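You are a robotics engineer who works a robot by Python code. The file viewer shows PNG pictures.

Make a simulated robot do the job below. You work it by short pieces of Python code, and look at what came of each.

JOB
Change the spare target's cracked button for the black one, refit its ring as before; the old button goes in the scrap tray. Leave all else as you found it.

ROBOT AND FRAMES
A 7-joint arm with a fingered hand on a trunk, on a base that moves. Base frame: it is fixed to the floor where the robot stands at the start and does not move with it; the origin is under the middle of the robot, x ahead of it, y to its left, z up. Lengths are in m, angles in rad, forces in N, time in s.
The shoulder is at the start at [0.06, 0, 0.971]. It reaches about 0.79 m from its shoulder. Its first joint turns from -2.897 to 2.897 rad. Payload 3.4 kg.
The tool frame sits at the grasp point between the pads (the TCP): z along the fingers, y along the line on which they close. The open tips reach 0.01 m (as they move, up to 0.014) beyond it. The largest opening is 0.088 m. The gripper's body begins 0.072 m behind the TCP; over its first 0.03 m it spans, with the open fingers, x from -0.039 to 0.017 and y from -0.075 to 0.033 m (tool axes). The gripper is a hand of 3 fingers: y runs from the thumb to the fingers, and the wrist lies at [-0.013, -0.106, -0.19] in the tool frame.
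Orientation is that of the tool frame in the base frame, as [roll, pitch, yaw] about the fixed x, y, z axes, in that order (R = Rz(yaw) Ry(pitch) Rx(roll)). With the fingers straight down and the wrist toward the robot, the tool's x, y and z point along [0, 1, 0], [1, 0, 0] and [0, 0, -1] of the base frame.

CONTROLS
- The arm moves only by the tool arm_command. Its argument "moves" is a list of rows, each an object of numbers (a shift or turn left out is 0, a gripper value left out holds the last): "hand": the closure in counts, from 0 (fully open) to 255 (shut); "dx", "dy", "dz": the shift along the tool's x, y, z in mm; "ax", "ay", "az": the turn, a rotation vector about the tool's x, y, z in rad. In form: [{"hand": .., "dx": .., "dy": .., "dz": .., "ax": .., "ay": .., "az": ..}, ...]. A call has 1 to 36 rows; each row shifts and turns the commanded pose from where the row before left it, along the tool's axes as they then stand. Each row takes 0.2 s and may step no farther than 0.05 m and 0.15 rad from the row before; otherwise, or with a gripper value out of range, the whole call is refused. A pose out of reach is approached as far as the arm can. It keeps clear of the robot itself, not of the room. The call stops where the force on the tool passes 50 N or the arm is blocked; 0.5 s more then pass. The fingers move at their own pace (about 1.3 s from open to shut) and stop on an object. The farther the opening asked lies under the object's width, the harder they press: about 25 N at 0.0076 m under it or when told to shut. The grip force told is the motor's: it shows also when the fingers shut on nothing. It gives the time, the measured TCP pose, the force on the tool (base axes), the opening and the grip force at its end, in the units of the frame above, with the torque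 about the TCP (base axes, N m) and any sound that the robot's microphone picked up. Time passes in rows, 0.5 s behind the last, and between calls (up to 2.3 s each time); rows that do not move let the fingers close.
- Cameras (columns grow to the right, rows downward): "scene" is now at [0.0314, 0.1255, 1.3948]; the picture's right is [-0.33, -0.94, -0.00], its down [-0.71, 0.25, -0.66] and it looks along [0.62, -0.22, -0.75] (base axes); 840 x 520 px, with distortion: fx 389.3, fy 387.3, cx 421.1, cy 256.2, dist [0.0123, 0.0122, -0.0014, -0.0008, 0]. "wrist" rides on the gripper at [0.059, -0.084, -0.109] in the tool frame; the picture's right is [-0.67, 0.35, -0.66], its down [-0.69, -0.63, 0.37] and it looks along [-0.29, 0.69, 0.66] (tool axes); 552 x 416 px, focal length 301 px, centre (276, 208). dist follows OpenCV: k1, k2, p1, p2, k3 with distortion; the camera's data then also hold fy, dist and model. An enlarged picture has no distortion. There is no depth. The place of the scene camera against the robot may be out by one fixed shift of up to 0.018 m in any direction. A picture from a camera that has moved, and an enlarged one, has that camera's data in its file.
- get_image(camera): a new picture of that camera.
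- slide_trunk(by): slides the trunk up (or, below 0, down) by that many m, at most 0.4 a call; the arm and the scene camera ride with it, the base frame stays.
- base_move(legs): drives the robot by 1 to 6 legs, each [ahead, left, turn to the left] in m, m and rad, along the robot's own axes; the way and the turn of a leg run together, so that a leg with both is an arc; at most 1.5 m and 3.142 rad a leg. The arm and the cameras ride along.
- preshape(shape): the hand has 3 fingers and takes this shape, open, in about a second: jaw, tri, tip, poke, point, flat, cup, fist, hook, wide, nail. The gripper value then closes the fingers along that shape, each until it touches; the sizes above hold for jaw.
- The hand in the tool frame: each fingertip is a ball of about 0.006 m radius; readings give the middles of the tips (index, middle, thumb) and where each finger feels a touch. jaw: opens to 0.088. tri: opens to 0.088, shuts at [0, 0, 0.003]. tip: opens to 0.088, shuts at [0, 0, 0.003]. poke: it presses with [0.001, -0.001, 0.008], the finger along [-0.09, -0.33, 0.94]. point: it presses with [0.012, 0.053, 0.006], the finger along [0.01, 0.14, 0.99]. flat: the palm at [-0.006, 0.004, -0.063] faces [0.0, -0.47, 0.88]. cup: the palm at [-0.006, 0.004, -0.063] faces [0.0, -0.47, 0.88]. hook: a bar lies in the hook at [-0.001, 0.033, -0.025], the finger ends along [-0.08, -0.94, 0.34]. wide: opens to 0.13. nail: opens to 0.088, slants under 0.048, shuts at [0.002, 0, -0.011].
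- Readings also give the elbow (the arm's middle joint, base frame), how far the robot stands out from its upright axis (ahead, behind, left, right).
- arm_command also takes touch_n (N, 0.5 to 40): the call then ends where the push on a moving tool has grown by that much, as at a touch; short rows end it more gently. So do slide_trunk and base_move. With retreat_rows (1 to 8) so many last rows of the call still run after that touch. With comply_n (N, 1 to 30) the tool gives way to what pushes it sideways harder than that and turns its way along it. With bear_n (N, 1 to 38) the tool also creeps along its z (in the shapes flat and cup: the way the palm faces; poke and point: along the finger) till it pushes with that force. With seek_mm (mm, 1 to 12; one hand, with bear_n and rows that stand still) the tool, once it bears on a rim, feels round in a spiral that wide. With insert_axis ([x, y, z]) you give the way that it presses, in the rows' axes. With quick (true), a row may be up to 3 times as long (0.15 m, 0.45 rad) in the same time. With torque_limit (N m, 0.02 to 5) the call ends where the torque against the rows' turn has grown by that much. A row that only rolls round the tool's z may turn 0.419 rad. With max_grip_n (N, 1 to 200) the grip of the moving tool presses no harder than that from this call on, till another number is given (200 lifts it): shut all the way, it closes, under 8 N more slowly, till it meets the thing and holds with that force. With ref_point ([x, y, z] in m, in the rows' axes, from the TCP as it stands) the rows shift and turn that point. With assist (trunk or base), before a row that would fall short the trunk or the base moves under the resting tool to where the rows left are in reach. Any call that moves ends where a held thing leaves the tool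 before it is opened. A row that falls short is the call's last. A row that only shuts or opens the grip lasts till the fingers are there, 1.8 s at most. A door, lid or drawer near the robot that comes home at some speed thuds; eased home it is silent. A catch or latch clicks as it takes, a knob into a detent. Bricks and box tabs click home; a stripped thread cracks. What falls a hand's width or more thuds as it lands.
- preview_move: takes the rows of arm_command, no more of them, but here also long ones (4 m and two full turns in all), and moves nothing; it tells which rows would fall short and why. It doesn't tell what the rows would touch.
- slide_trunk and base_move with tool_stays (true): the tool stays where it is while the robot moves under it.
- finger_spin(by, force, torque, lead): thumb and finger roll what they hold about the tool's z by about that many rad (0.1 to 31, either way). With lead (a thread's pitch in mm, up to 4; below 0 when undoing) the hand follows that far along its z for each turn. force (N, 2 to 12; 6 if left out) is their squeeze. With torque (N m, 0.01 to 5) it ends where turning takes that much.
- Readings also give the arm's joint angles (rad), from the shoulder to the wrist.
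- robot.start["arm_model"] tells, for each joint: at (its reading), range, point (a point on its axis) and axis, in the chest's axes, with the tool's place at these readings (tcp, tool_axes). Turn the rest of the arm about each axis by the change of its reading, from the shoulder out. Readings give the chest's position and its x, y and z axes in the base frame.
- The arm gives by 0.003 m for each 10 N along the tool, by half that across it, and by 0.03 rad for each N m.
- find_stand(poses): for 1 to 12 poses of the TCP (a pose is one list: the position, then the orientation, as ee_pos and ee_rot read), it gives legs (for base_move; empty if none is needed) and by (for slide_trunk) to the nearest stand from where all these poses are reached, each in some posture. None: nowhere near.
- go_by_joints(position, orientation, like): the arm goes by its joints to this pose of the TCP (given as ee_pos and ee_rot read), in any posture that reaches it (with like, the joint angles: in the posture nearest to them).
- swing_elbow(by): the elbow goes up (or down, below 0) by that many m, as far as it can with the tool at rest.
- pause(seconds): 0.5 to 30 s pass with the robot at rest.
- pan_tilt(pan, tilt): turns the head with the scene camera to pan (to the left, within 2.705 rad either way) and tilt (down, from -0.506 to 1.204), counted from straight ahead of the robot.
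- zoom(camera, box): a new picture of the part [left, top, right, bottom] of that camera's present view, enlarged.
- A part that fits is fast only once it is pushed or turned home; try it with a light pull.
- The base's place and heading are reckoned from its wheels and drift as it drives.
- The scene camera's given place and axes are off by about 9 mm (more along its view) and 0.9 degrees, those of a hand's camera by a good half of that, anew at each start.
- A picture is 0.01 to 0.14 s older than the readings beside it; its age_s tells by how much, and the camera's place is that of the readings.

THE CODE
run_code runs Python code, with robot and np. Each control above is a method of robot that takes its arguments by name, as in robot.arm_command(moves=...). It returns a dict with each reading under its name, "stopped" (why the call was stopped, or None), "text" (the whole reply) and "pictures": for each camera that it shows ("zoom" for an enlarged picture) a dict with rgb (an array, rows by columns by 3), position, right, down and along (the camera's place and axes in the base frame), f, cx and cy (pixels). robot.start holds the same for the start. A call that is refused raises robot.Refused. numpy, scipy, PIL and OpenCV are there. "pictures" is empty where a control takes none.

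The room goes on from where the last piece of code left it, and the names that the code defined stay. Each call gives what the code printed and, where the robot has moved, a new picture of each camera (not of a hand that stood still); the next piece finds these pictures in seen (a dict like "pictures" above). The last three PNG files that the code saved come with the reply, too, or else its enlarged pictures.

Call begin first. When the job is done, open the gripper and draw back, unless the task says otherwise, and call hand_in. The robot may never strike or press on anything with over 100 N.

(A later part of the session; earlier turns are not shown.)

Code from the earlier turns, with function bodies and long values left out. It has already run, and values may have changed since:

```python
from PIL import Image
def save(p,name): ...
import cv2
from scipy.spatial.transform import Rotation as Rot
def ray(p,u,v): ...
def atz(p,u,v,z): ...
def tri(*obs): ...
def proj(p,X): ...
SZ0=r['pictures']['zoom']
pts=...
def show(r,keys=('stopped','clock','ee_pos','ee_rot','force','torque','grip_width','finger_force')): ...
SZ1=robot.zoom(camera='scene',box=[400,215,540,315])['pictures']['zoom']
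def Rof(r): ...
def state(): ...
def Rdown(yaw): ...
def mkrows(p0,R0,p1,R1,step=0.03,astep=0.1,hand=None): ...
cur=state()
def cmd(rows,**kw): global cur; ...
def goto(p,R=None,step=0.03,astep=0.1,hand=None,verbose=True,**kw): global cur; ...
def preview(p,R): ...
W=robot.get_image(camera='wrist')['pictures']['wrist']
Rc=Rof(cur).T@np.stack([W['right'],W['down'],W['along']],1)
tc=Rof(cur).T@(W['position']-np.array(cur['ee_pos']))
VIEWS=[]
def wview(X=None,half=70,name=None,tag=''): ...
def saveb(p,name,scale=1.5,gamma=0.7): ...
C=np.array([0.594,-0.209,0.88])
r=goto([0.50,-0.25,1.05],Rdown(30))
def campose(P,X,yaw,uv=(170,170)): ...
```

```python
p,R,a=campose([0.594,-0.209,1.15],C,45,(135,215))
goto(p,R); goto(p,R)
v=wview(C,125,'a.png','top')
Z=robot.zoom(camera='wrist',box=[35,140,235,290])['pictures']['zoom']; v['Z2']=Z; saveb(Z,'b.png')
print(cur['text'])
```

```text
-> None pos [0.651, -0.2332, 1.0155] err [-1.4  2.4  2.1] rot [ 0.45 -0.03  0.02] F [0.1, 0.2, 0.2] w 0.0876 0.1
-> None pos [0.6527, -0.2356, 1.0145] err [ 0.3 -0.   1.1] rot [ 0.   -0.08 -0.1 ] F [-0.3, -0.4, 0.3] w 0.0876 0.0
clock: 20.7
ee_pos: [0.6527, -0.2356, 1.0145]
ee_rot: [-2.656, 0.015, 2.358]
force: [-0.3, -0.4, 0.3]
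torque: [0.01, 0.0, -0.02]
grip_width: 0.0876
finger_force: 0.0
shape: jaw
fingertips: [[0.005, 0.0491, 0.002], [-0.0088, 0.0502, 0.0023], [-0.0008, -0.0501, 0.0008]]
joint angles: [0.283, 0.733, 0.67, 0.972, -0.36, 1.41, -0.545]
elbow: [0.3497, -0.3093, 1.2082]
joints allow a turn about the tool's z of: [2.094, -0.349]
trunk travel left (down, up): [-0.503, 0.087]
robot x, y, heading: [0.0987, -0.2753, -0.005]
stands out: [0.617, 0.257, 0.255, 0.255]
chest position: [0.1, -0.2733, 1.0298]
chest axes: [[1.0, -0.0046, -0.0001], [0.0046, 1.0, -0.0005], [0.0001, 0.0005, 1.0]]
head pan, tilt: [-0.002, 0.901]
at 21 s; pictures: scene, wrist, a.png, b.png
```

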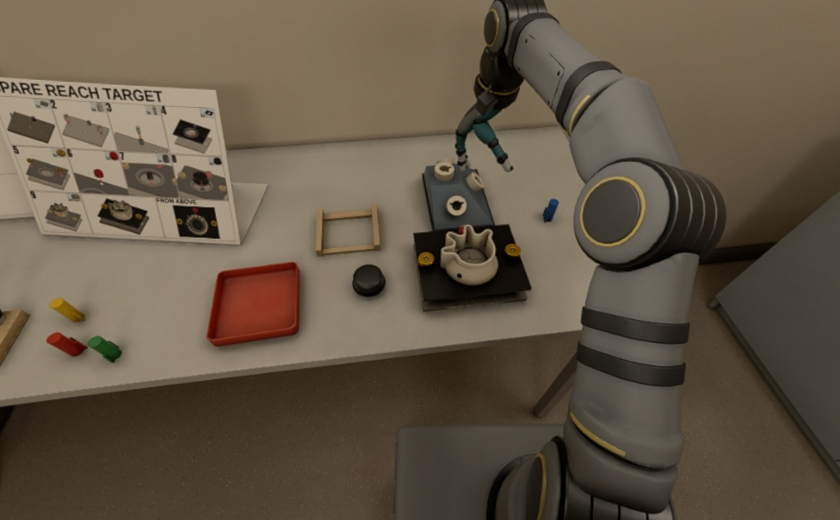

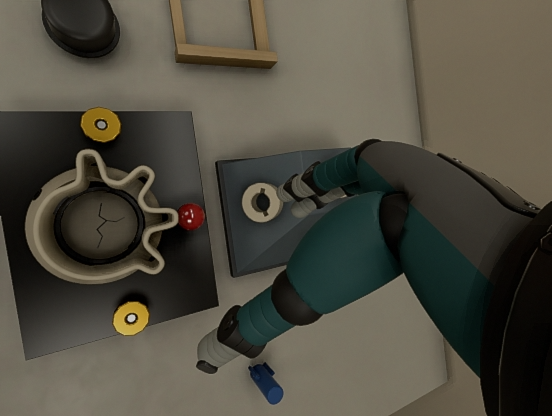

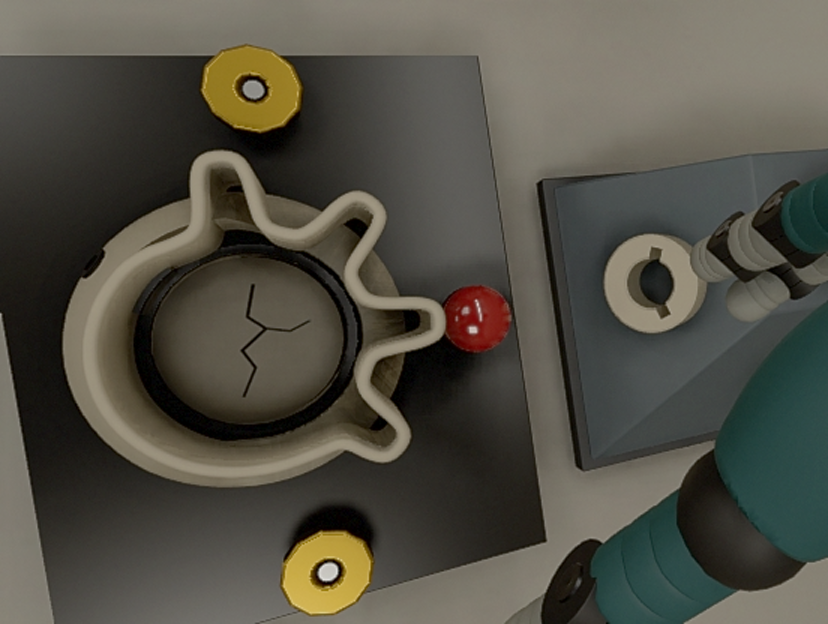

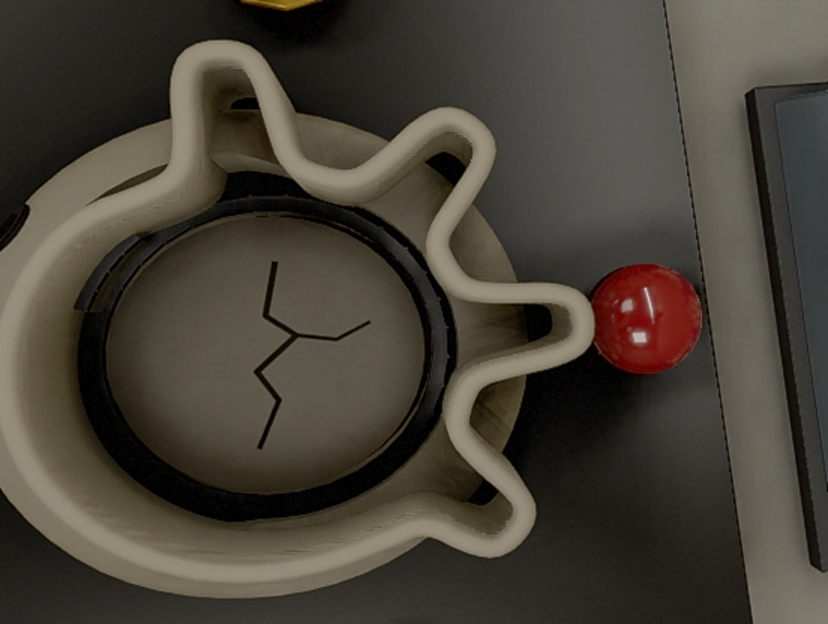

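```python
specs=[([0.52,-0.33,1.10],80,(170,170)),([0.42,-0.20,1.08],30,(200,130)),([0.47,-0.06,1.08],-10,(170,200))]
for i,(P,yaw,uv) in enumerate(specs):
    p,R,a=campose(P,C,yaw,uv); t=preview(p,R); print(p,a,t)
    if 'every row' in t and p[2]>0.97:
        goto(p,R); cur=state()
        v=wview(C,125,'abc'[i]+'.png','v%d'%i)
```

```text
[ 0.6185 -0.2854  0.9947] 15.08512310557739 every row is in reach
fingertips at the last pose, as now bent (base frame): [[0.63, -0.236, 0.985], [0.643, -0.24, 0.987], [0.603, -0.331, 0.997]]
-> None pos [0.6188, -0.2842, 0.9946] err [ 0.3  1.2 -0.1] rot [-0.15 -0.34  0.09] F [-0.2, 0.4, -0.4] w 0.0876 0.1
[ 0.5092 -0.2745  0.9838] 26.386730127440103 every row is in reach
fingertips at the last pose, as now bent (base frame): [[0.555, -0.261, 0.973], [0.56, -0.274, 0.977], [0.46, -0.284, 0.988]]
-> None pos [0.5092, -0.2736, 0.983] err [-0.   0.9 -0.8] rot [-0.12  0.09 -0.1 ] F [0.3, 0.0, 0.3] w 0.0876 0.1
[ 0.5168 -0.1817  1.004 ] 25.324813681227376 every row is in reach
fingertips at the last pose, as now bent (base frame): [[0.564, -0.198, 1.004], [0.559, -0.211, 1.008], [0.471, -0.163, 0.998]]
-> None pos [0.5168, -0.1812, 1.0042] err [-0.   0.5  0.2] rot [-0.1   0.09  0.18] F [0.2, 0.3, -0.9] w 0.0876 0.0
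at 29 s; pictures: scene, wrist, a.png, b.png, c.png
```

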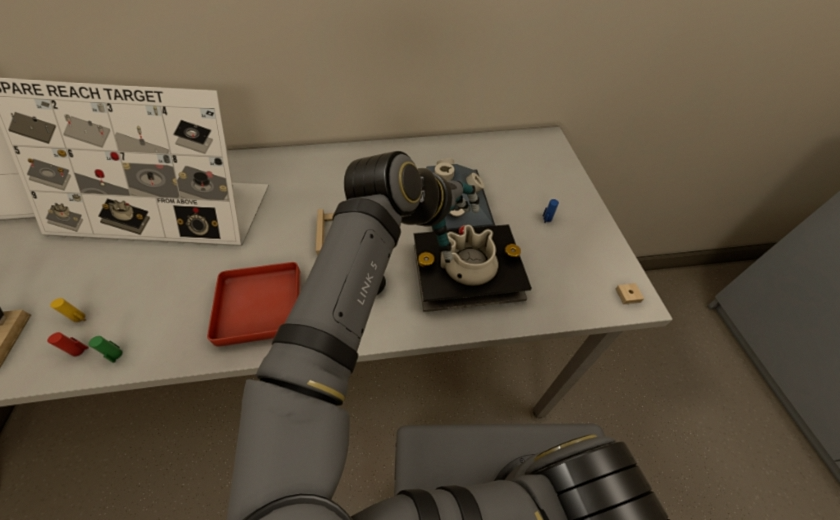

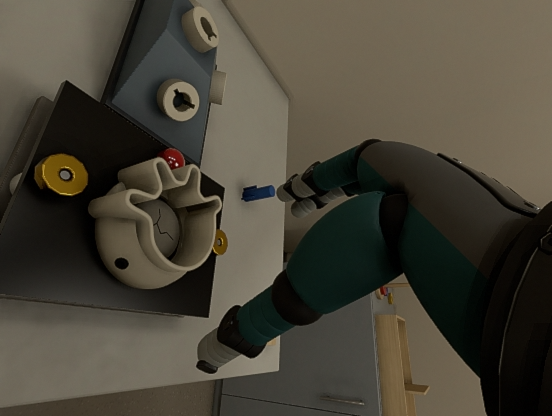

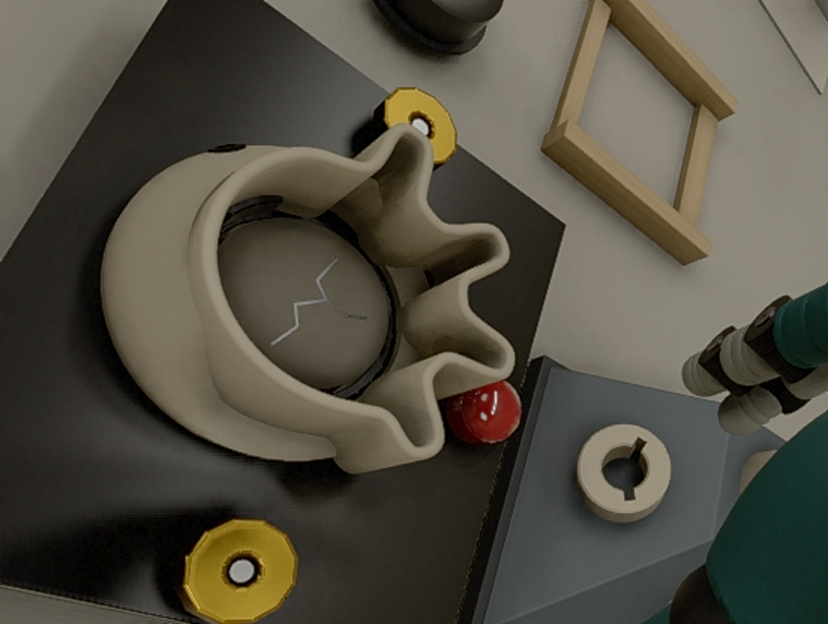

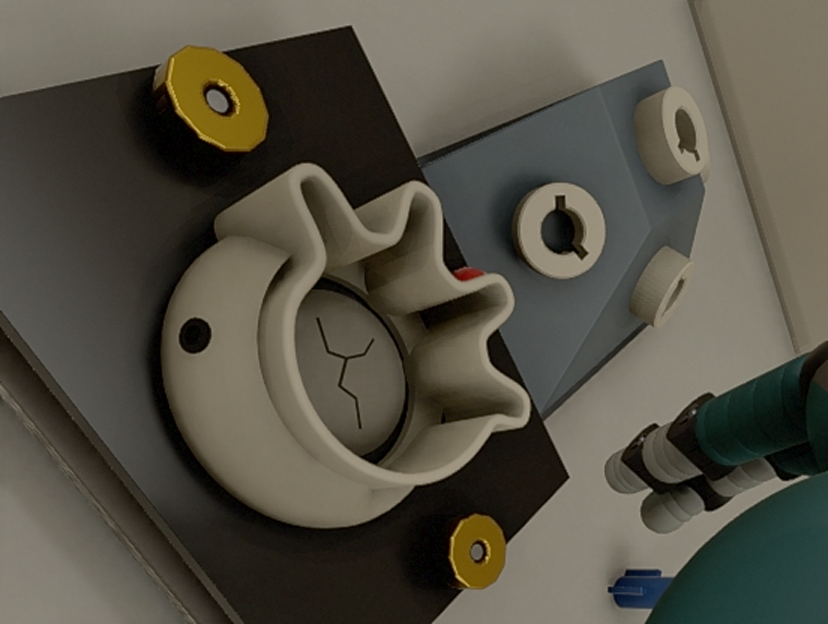

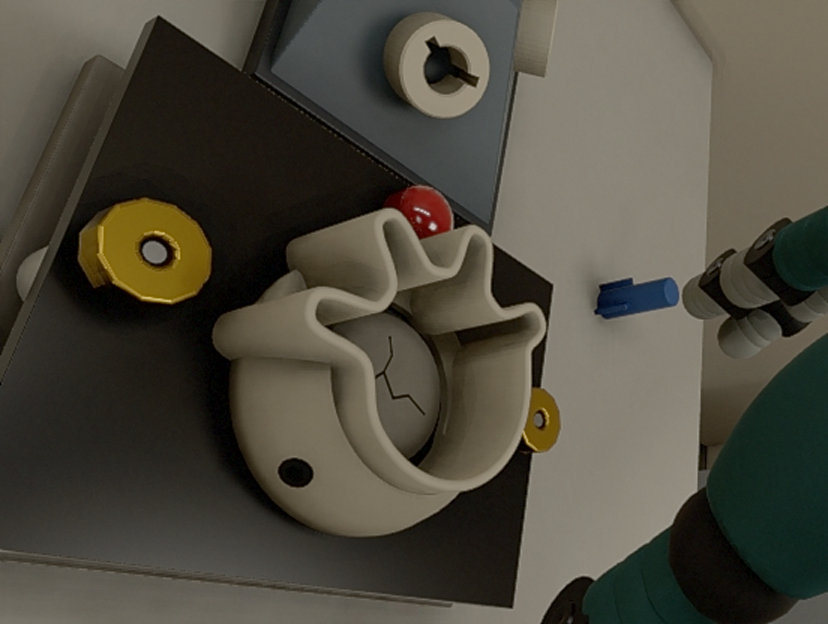

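```python
from scipy.optimize import least_squares
OBS={0:dict(nutL=(247,127),J=(345,356),A=(319,316),B=(353,430),Cc=(378,338),FL=(391,63),dot=(188,328)),
1:dict(nutL=(254,89),nutR=(329,571),J=(266,328),A=(252,285),B=(244,396),Cc=(310,321),FL=(477,56),FR=(546,541)),
2:dict(nutL=(420,128),nutR=(242,571),J=(326,300),A=(337,260),B=(272,344),Cc=(367,318),FL=(565,225)),
3:dict(nutL=(218,99),nutR=(477,551),J=(346,358),A=(318,318),B=(360,428),Cc=(374,339),FL=(351,26),FR=(568,477),dot=(195,335)),
4:dict(nutL=(154,250),nutR=(540,421),J=(384,373),B=(425,414),Cc=(390,337),FL=(158,16),FR=(553,286),dot=(296,472))}
names=['nutL','nutR','J','A','B','Cc','FL','FR','dot']
def corr(p,x):
    M=np.stack([p['right'],p['down'],p['along']],1)
    q=dict(p); q['position']=np.array(p['position'])+M@x[:3]
    M2=M@Rot.from_rotvec(x[3:6]).as_matrix(); q['right'],q['down'],q['along']=M2.T
    return q
X0={}
for n in names:
    X0[n],e=tri(*[(VIEWS[i]['Z'],o[n][0]/1.5,o[n][1]/1.5) for i,o in OBS.items() if n in o]); print(n,X0[n],e)
def res(x):
    out=[]
    nv=len(OBS)
    for j,(i,o) in enumerate(OBS.items()):
        q=corr(corr(VIEWS[i]['Z'],x[:6]),x[6+6*j:12+6*j])
        for n,uv in o.items():
            k=6+6*nv+3*names.index(n)
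            out+=list((proj(q,x[k:k+3])[0]-np.array(uv)/1.5)/0.7)
        out+=list(x[6+6*j:9+6*j]/0.0005)+list(x[9+6*j:12+6*j]/0.0015)
    out+=list(x[:3]/0.004)+list(x[3:6]/0.007)
    return np.array(out)
x0=np.concatenate([np.zeros(6+6*len(OBS))]+[X0[n] for n in names])
s=least_squares(res,x0); HE=s.x[:6].copy()
print('HE',HE,'cost',s.cost,len(s.fun))
cov=np.linalg.inv(s.jac.T@s.jac); sd=np.sqrt(np.diag(cov)); print(sd[:6])
print(s.x[6:6+6*len(OBS)].reshape(-1,6)*1000)
PT={n:s.x[6+6*len(OBS)+3*i:][:3] for i,n in enumerate(names)}
for i,n in enumerate(names): print(n,PT[n],sd[6+6*len(OBS)+3*i:][:3])
```

```text
nutL [ 0.5723 -0.1341  0.8645] [0.0019, 0.0006, 0.0021, 0.0015, 0.0024]
nutR [ 0.5903 -0.2976  0.8647] [0.0013, 0.0019, 0.0013, 0.0027]
J [ 0.5737 -0.2136  0.8652] [0.0013, 0.0009, 0.0018, 0.0016, 0.0024]
A [ 0.5702 -0.199   0.864 ] [0.0017, 0.0006, 0.0012, 0.0012]
B [ 0.567  -0.2356  0.8652] [0.001, 0.0009, 0.0018, 0.0017, 0.0028]
Cc [ 0.5869 -0.2115  0.8654] [0.0012, 0.0006, 0.0015, 0.0016, 0.0022]
FL [ 0.6474 -0.1106  0.8503] [0.0013, 0.0009, 0.0017, 0.0017, 0.0018]
FR [ 0.6697 -0.3042  0.8495] [0.0008, 0.002, 0.0021]
dot [ 0.5298 -0.1922  0.87  ] [0.0015, 0.002, 0.0023]
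HE [ 0.0033  0.0028 -0.0057 -0.0024 -0.0037  0.0018] cost 9.52393200589061 114
[0.0017 0.0012 0.0019 0.0041 0.0036 0.0043]
[[ 0.0581  0.0771  0.0182  0.2097  0.0736 -0.4949]
 [ 0.0102  0.0155  0.0667 -0.3149 -0.0007  0.498 ]
 [ 0.038   0.0012 -0.174   0.0381  0.0491  0.3334]
 [ 0.1873 -0.2767 -0.021   0.4079  0.6894 -0.411 ]
 [-0.2424  0.2269  0.0216 -0.4491 -0.9807  0.1553]]
nutL [ 0.5719 -0.1347  0.8632] [0.0007 0.0008 0.0015]
nutR [ 0.5897 -0.3022  0.8636] [0.0008 0.001  0.0015]
J [ 0.573  -0.2164  0.864 ] [0.0006 0.0007 0.0015]
A [ 0.5697 -0.2016  0.8642] [0.0007 0.0007 0.0015]
B [ 0.566  -0.2389  0.8641] [0.0007 0.0008 0.0015]
Cc [ 0.5866 -0.2143  0.8642] [0.0006 0.0007 0.0015]
FL [ 0.6491 -0.1107  0.848 ] [0.0009 0.001  0.0016]
FR [ 0.6707 -0.3094  0.8475] [0.0011 0.0013 0.0018]
dot [ 0.5278 -0.1943  0.8685] [0.0008 0.0008 0.0015]
at 29 s; pictures: none, as the robot has not moved
```

```python
def cw(p): return corr(p,HE)
def rect(p,z,c,half=0.075,n=600,gamma=0.7):
    # up = +x, left=+y
    g=(np.arange(n)+0.5)/n*2*half-half
    Y,X=np.meshgrid(c[1]-g,c[0]-g)
    P=np.stack([X.ravel(),Y.ravel(),np.full(X.size,z)],1)
    uv=proj(p,P).astype(np.float32)
    im=cv2.remap(p['rgb'],uv[:,0].reshape(n,n),uv[:,1].reshape(n,n),cv2.INTER_CUBIC)
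    return (255*(im/255.)**gamma).astype(np.uint8)
def grid(im,c,half,stepm=0.01):
    im=im.copy();n=im.shape[0]
    k=int(half/stepm)
    for i in range(-k,k+1):
        t=int(round(n/2+i*stepm/(2*half)*n-0.5))
        col=(0,255,255) if i==0 else (0,160,255)
        ov=im.copy(); cv2.line(ov,(t,0),(t,n),col,1); cv2.line(ov,(0,t),(n,t),col,1)
        im=cv2.addWeighted(ov,0.35,im,0.65,0)
    return im
def px2w(u,v,c,half,n): return np.array([c[0]-((v+0.5)/n*2*half-half), c[1]-((u+0.5)/n*2*half-half)])
C0=(PT['nutL']+PT['nutR'])/2
print(C0)
# rib tips (top of rim) by triangulation
ribs={'r1':{0:(311,174),1:(220,156),2:(405,129),3:(307,168),4:(311,311)},'r4':{0:(538,413),1:(400,449),2:(424,452),3:(525,418),4:(541,322)}}
for n,o in ribs.items(): print(n,tri(*[(cw(VIEWS[i]['Z']),u/1.5,v/1.5) for i,(u,v) in o.items()]))
ims=[]
for z in (0.895,0.900,0.905):
    a=[cv2.cvtColor(rect(cw(VIEWS[i]['Z']),z,C0,0.075,450),cv2.COLOR_RGB2GRAY) for i in (2,1,4)]
    ims.append(np.stack(a,2))
Image.fromarray(np.hstack(ims)).save('a.png')
W=cw(VIEWS[-1]['W']); im=W['rgb'].copy(); im=cv2.resize(im,None,fx=2,fy=2)
for t in cur['fingertips']:
    X=VIEWS[-1]['pos']+VIEWS[-1]['R']@np.array(t)
    for q,col in ((W,(255,0,0)),(VIEWS[-1]['W'],(0,255,0))):
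        u,v=proj(q,X)[0]; d=(X-q['position'])@q['along']
        cv2.circle(im,(int(u*2),int(v*2)),int(2*301*0.006/d),col,1)
Image.fromarray(im).save('b.png')
```

```text
[ 0.5808 -0.2185  0.8634]
r1 (array([ 0.564 , -0.1649,  0.8964]), [0.002, 0.0013, 0.0032, 0.001, 0.0007])
r4 (array([ 0.6114, -0.2576,  0.8943]), [0.0003, 0.0012, 0.0011, 0.0017, 0.0004])
at 29 s; pictures: a.png, b.png
```

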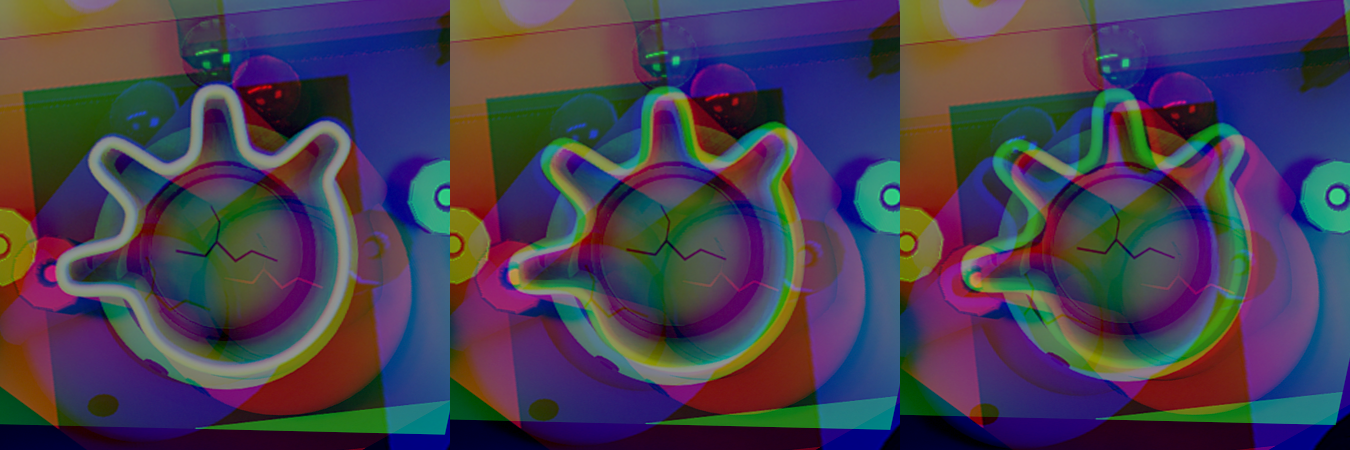

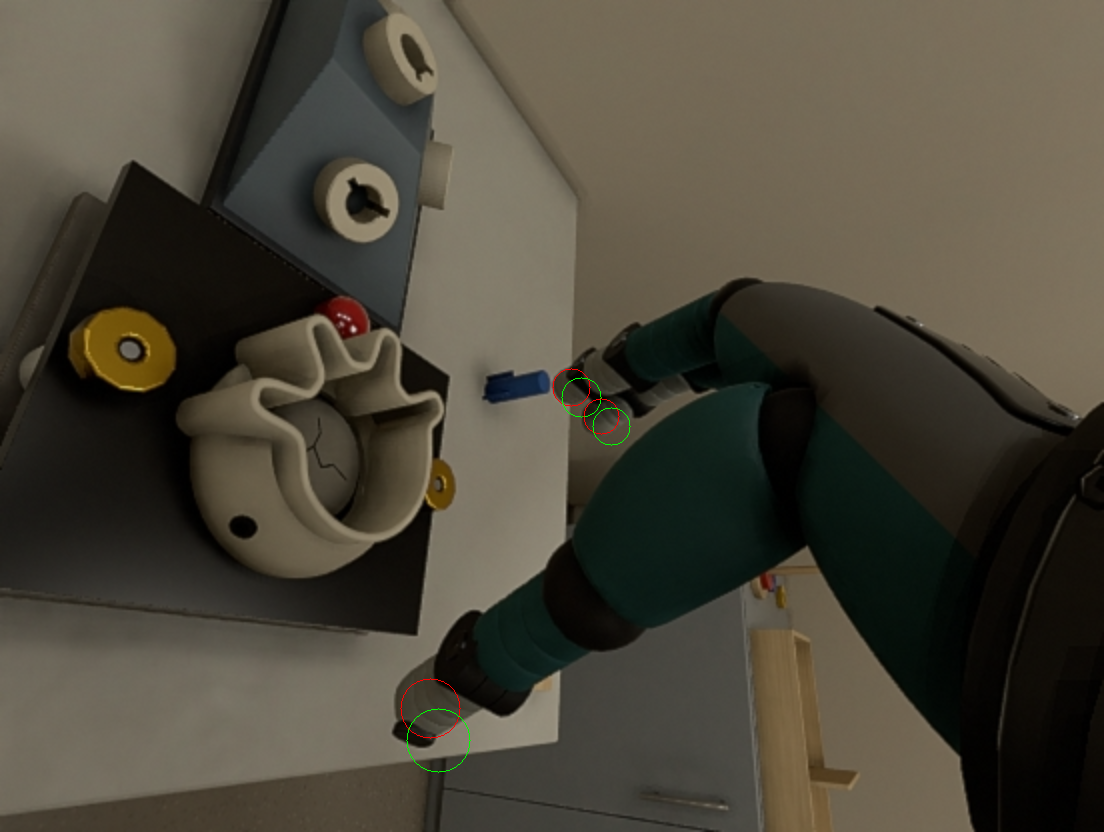

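```python
CR=np.array([0.573,-0.219])
a=grid(rect(cw(VIEWS[1]['Z']),0.8945,CR,0.08,960),CR,0.08); Image.fromarray(a).save('a.png')
a=grid(rect(cw(VIEWS[1]['Z']),0.856,CR,0.11,990),CR,0.11); Image.fromarray(a).save('b.png')
```

```text
at 29 s; pictures: a.png, b.png
```

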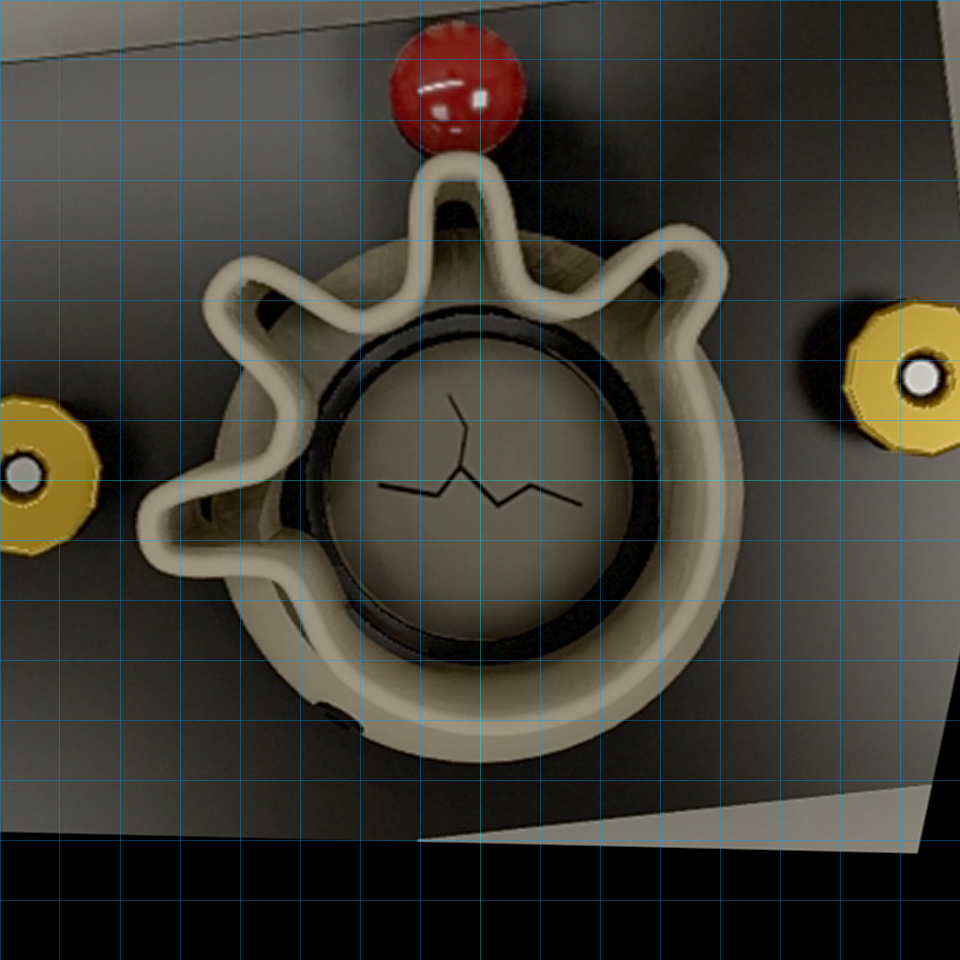

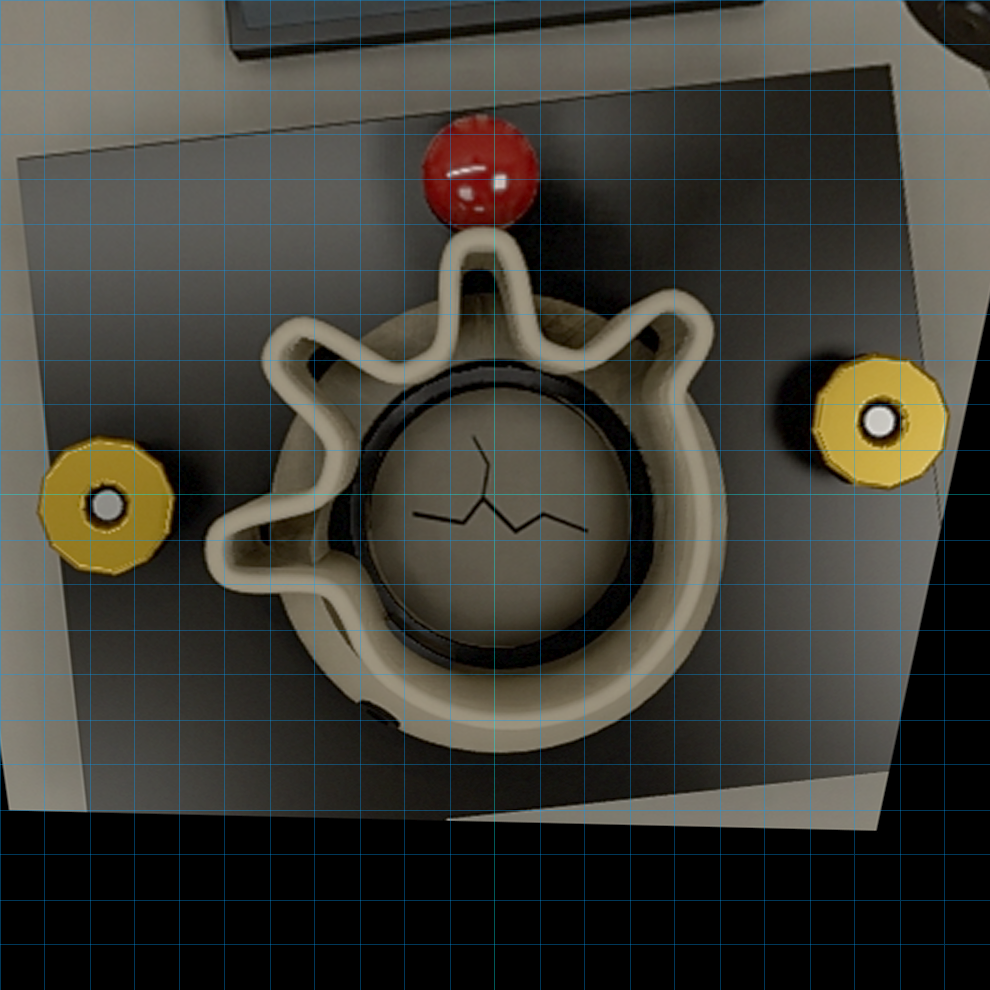

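```python
goto([0.54,-0.33,1.03],Rdown(60)); print(cur['joint angles'],cur['elbow'])
for sh in ('tip','tri','wide'):
    cur=robot.preshape(shape=sh); print(sh,cur['fingertips'],cur['grip_width'])
    for h in (60,100,140):
        r=cmd([{'hand':h}]); print('  ',h,r['fingertips'],r['grip_width'])
    if sh=='tip': saveb(robot.get_image(camera='wrist')['pictures']['wrist'],'a.png')
    r=cmd([{'hand':0}])
r=cmd([{'hand':70}]); print(r['fingertips'],r['grip_width'])
S=robot.get_image(camera='scene')['pictures']['scene']; u,v=proj(S,np.array(cur['ee_pos'])+[0,0,0.05])[0]
saveb(robot.zoom(camera='scene',box=[int(u-90),int(v-60),int(u+90),int(v+60)])['pictures']['zoom'],'b.png',1)
```

```text
-> None pos [0.5406, -0.3321, 1.0307] err [ 0.6 -2.1  0.7] rot [ 0.08 -0.05  0.06] F [-0.6, -0.2, -0.2] w 0.0876 0.1
[1.119, 0.176, 0.761, 1.758, 0.559, 1.208, -1.613] [0.2093, -0.3266, 1.2835]
tip [[0.0003, 0.0476, 0.0024], [-0.0086, -0.0031, -0.0357], [-0.0008, -0.0501, 0.0008]] 0.0862
   60 [[-0.0001, 0.0403, 0.002], [-0.0076, -0.0033, -0.0401], [0.0005, -0.0391, 0.0019]] 0.0643
   100 [[0.0002, 0.0322, 0.0031], [-0.007, -0.0026, -0.0394], [0.0009, -0.0339, 0.0014]] 0.0526
   140 [[-0.0002, 0.0257, 0.0036], [-0.0072, -0.0035, -0.0396], [0.0001, -0.0258, 0.0021]] 0.0401
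tri [[0.0067, 0.0489, 0.0023], [-0.0077, 0.0461, 0.0041], [0.0002, -0.0498, 0.0016]] 0.0868
   60 [[0.0078, 0.0387, 0.0025], [-0.0082, 0.0402, 0.0023], [0.0003, -0.0394, 0.0029]] 0.0683
   100 [[0.0075, 0.0318, 0.0037], [-0.0069, 0.0327, 0.0033], [-0.0005, -0.0327, 0.0025]] 0.0552
   140 [[0.0075, 0.0263, 0.0034], [-0.0075, 0.0257, 0.0029], [-0.0004, -0.026, 0.0026]] 0.0389
wide [[0.0047, 0.07, -0.0112], [-0.0093, 0.0693, -0.0107], [0.0003, -0.0694, -0.0114]] 0.1287
   60 [[0.0046, 0.055, -0.0006], [-0.0092, 0.0557, 0.0008], [0.0023, -0.0563, -0.0023]] 0.1004
   100 [[0.0049, 0.0461, 0.004], [-0.0097, 0.0453, 0.0033], [-0.0001, -0.0466, 0.0021]] 0.0801
   140 [[0.0051, 0.0357, 0.0037], [-0.0093, 0.0349, 0.0022], [0.0001, -0.0355, 0.0035]] 0.0596
[[0.0044, 0.0524, 0.0014], [-0.0089, 0.0533, 0.001], [-0.0004, -0.0533, 0.0003]] 0.0958
at 58 s; pictures: scene, wrist, a.png, b.png
```

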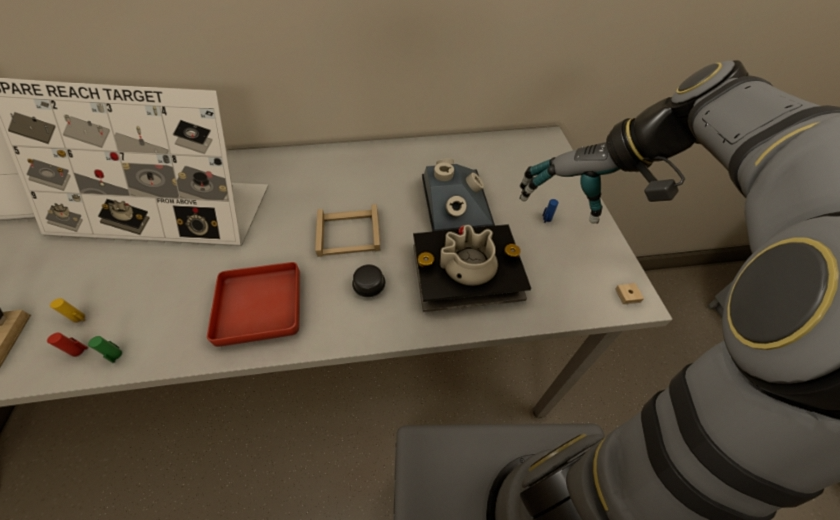

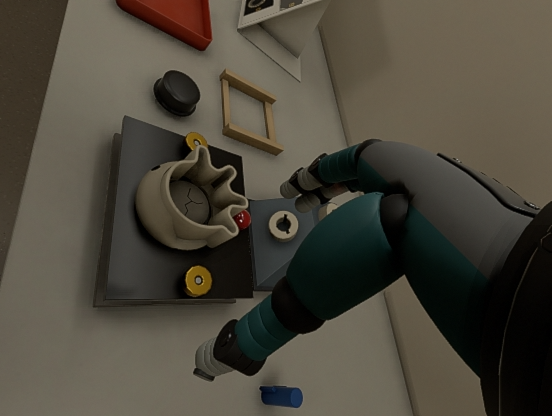

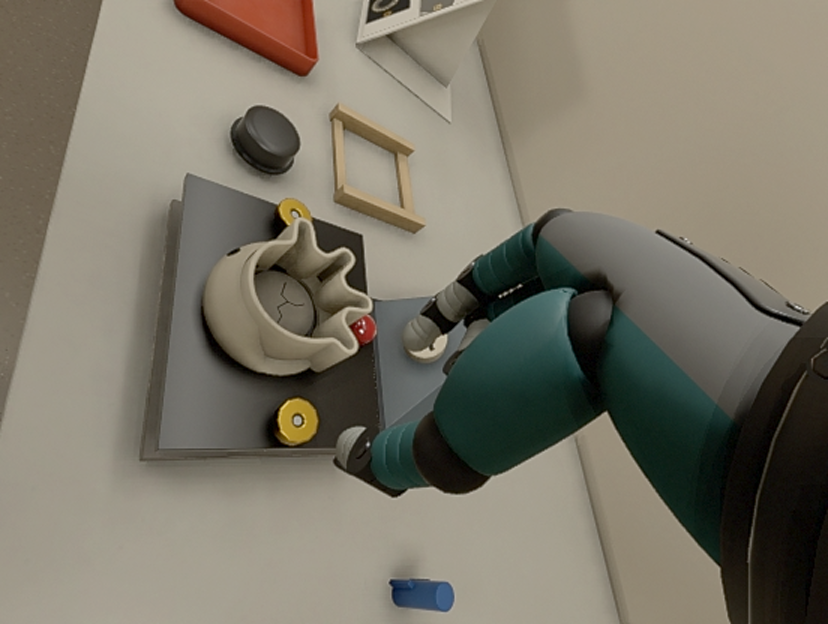

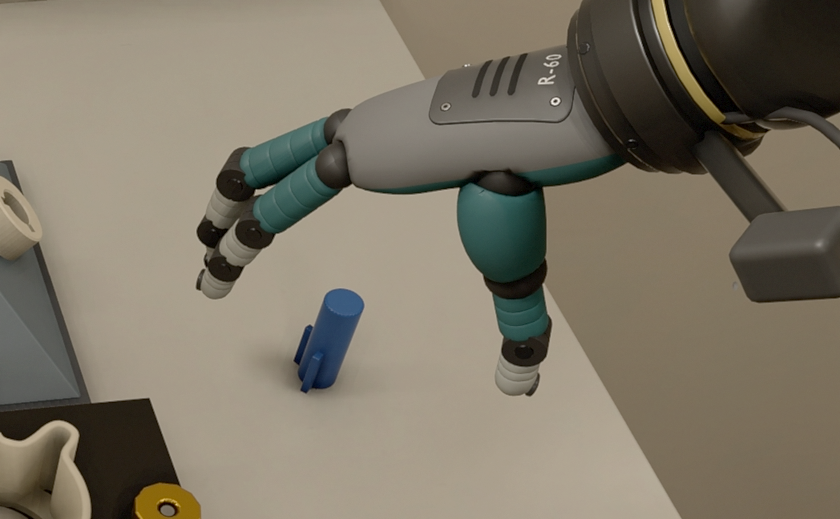

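```python
G=np.array([0.5722,-0.2166,0.8880]); RG=Rdown(28.3)
r=cmd([{'hand':45}]); print(r['fingertips'],r['grip_width'])
goto(G+[0,0,0.08],RG); goto(G+[0,0,0.025],RG,step=0.015); goto(G+[0,0,0.025],RG)
def tips(r=None):
    r=r or cur
    return np.array(r['ee_pos'])+np.array(r['fingertips'])@Rof(r).T
print(tips())
v=wview(np.array([0.572,-0.217,0.895]),150,'a.png','hover')
def szoom(X,hw=70,name=None,scale=1):
    S=robot.get_image(camera='scene')['pictures']['scene']; u,v=proj(S,X)[0]; hh=hw*520/840
    Z=robot.zoom(camera='scene',box=[int(u-hw),int(v-hh),int(u+hw),int(v+hh)])['pictures']['zoom']
    if name: saveb(Z,name,scale)
    return Z
Z=szoom(np.array([0.585,-0.21,0.90]),80,'b.png')
print(cur['joint angles'])
```

```text
[[0.0053, 0.0589, -0.0038], [-0.0086, 0.0592, -0.0021], [0.0, -0.0589, -0.0039]] 0.1087
-> None pos [0.571, -0.2169, 0.9701] err [-1.2 -0.3  2.1] rot [-0.06 -0.13  0.02] F [1.4, 0.5, 0.0] w 0.1084 0.0
-> None pos [0.5722, -0.2167, 0.9095] err [ 0.  -0.1 -3.5] rot [-0.06 -0.13  0.02] F [0.1, 0.3, 0.8] w 0.1084 0.0
-> None pos [0.5725, -0.2165, 0.9159] err [0.3 0.1 2.9] rot [ 0.3   0.53 -0.1 ] F [0.1, 0.0, -0.9] w 0.1084 0.1
[[ 0.6219 -0.184   0.9194]
 [ 0.6288 -0.1961  0.9176]
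 [ 0.5192 -0.245   0.9203]]
[0.869, 0.232, 0.911, 2.14, 0.417, 0.318, -0.881]
at 63 s; pictures: scene, wrist, a.png, b.png
```

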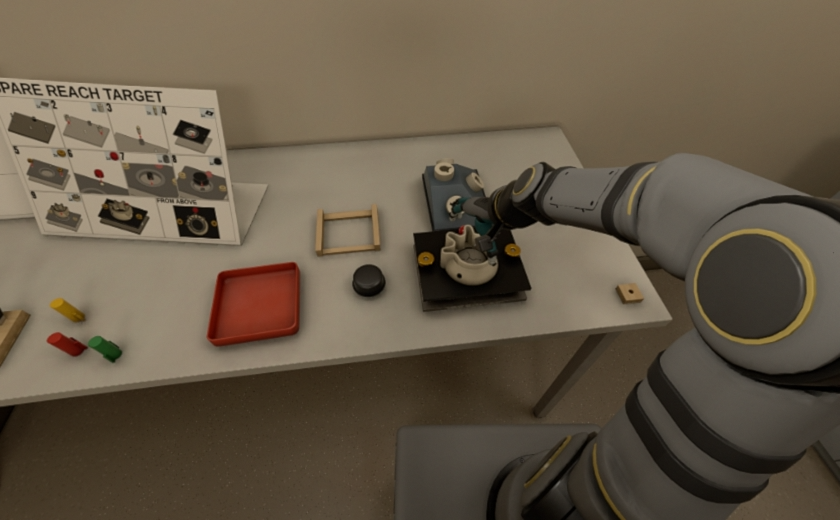

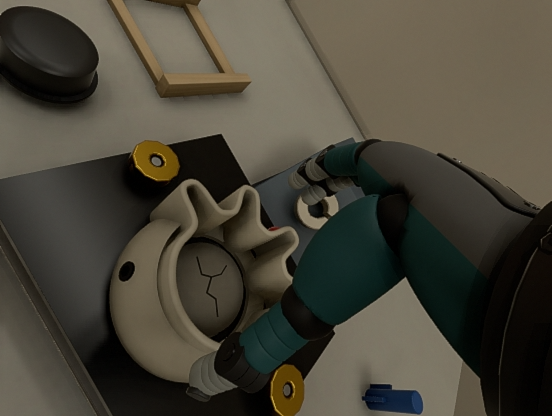

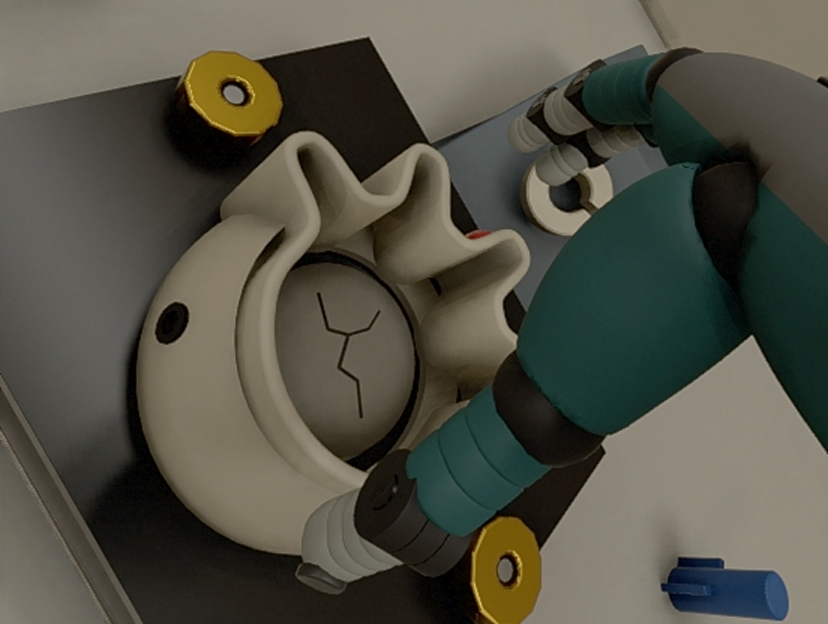

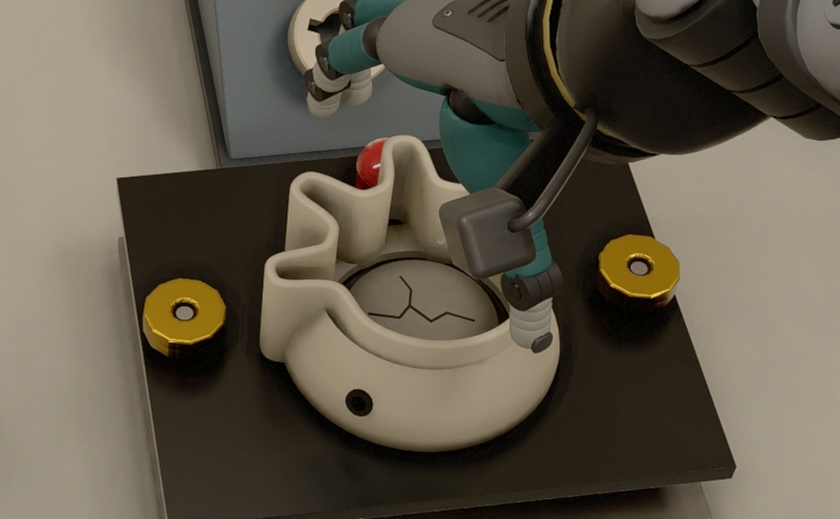

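```python
for i in range(3):
    cur=state(); print(cur['ee_pos'],cur['ee_rot'],cur['force'],cur['chest position'])
v=wview(np.array([0.572,-0.217,0.895]),150,None,'hover2')
Z=cw(v['Z'])
im=(255*(Z['rgb']/255.)**0.7).astype(np.uint8); im=cv2.resize(im,None,fx=2,fy=2,interpolation=cv2.INTER_CUBIC)
for n,X in PT.items():
    u,w=proj(Z,X)[0]; cv2.circle(im,(int(u*2),int(w*2)),3,(255,0,0),-1)
for t in tips():
    for zz,col in ((t[2],(0,255,0)),(0.8945,(0,255,255))):
        X=np.array([t[0],t[1],zz]); th=np.linspace(0,2*np.pi,30)
        P=X+0.006*np.stack([np.cos(th),np.sin(th),0*th],1)
        cv2.polylines(im,[(proj(Z,P)*2).astype(np.int32)],True,col,1)
Image.fromarray(im).save('a.png')
```

```text
[0.5723, -0.2161, 0.9157] [-3.14, -0.007, 2.064] [0.0, -0.2, -0.1] [0.098, -0.273, 1.0304]
[0.5723, -0.2161, 0.9157] [-3.14, -0.007, 2.064] [-0.4, 0.1, 0.3] [0.098, -0.273, 1.0304]
[0.5723, -0.2161, 0.9157] [-3.14, -0.007, 2.064] [1.3, -0.2, -1.1] [0.098, -0.273, 1.0304]
at 65 s; pictures: scene, wrist, a.png
```

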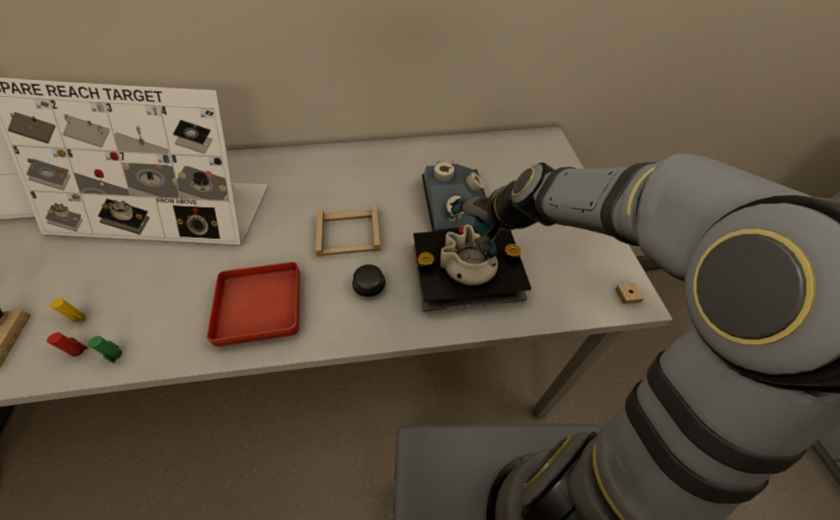

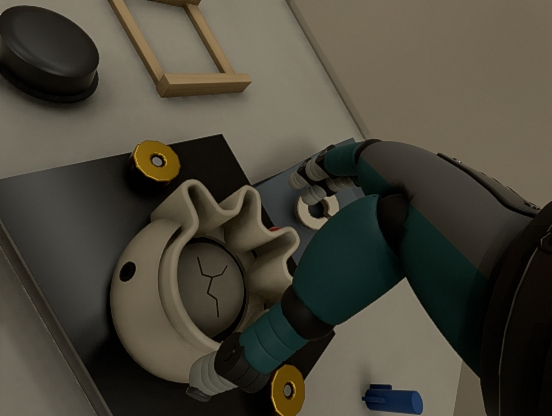

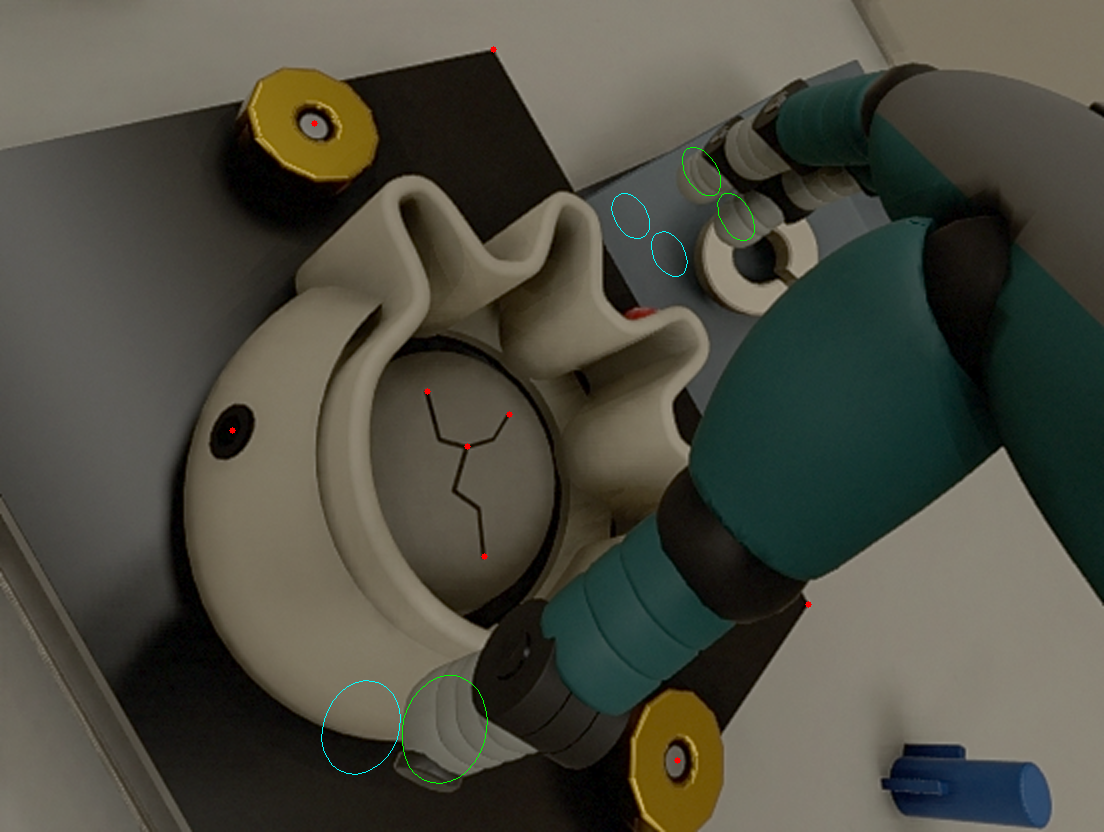

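```python
def rel(d,n=None,step=0.005,rv=None,hand=None,verbose=True,tail=0,**kw):
    # shift by d (base axes) from the commanded pose
    R=Rof(cur); p0=np.array(cur['ee_pos']); d=np.array(d,float)
    R1=R if rv is None else Rot.from_rotvec(rv).as_matrix()@R
    if n: step=np.linalg.norm(d)/n*1.0001
    rows=mkrows(p0,R,p0+d,R1,max(step,1e-6),0.05,hand)+[{'dx':0}]*tail
    r=cmd(rows,**kw)
    if verbose: print('rel',r['stopped'],'pos',r['ee_pos'],'moved',np.round((np.array(r['ee_pos'])-p0)*1000,1),'rot',r['ee_rot'],'F',r['force'],'T',r['torque'],'w',r['grip_width'],r['finger_force'])
    return r
rel([0,0,-0.012],touch_n=4,tail=2)
rel([0,0,-0.008],touch_n=4,tail=2)
rel([0,0,0.8885-cur['ee_pos'][2]],touch_n=4,tail=2)
print(tips())
v=wview(np.array([0.572,-0.217,0.895]),150,'a.png','pre')
Z=szoom(np.array([0.585,-0.21,0.89]),70,'b.png')
```

```text
rel None pos [0.5736, -0.2165, 0.9024] moved [  1.3  -0.4 -13.3] rot [-3.14, -0.007, 2.064] F [0.0, -0.7, -0.4] T [0.0, -0.01, 0.02] w 0.1084 0.0
rel None pos [0.5731, -0.2184, 0.8945] moved [-0.5 -1.9 -7.9] rot [-3.14, -0.007, 2.064] F [-0.3, -0.7, -0.2] T [-0.02, 0.0, 0.02] w 0.1084 0.1
rel None pos [0.5724, -0.2154, 0.8888] moved [-0.7  3.  -5.7] rot [-3.138, -0.007, 2.064] F [-0.9, -0.3, -0.7] T [0.02, -0.02, -0.01] w 0.1084 0.0
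[[ 0.6218 -0.1829  0.8924]
 [ 0.6286 -0.195   0.8906]
 [ 0.5191 -0.244   0.8931]]
at 68 s; pictures: scene, wrist, a.png, b.png
```

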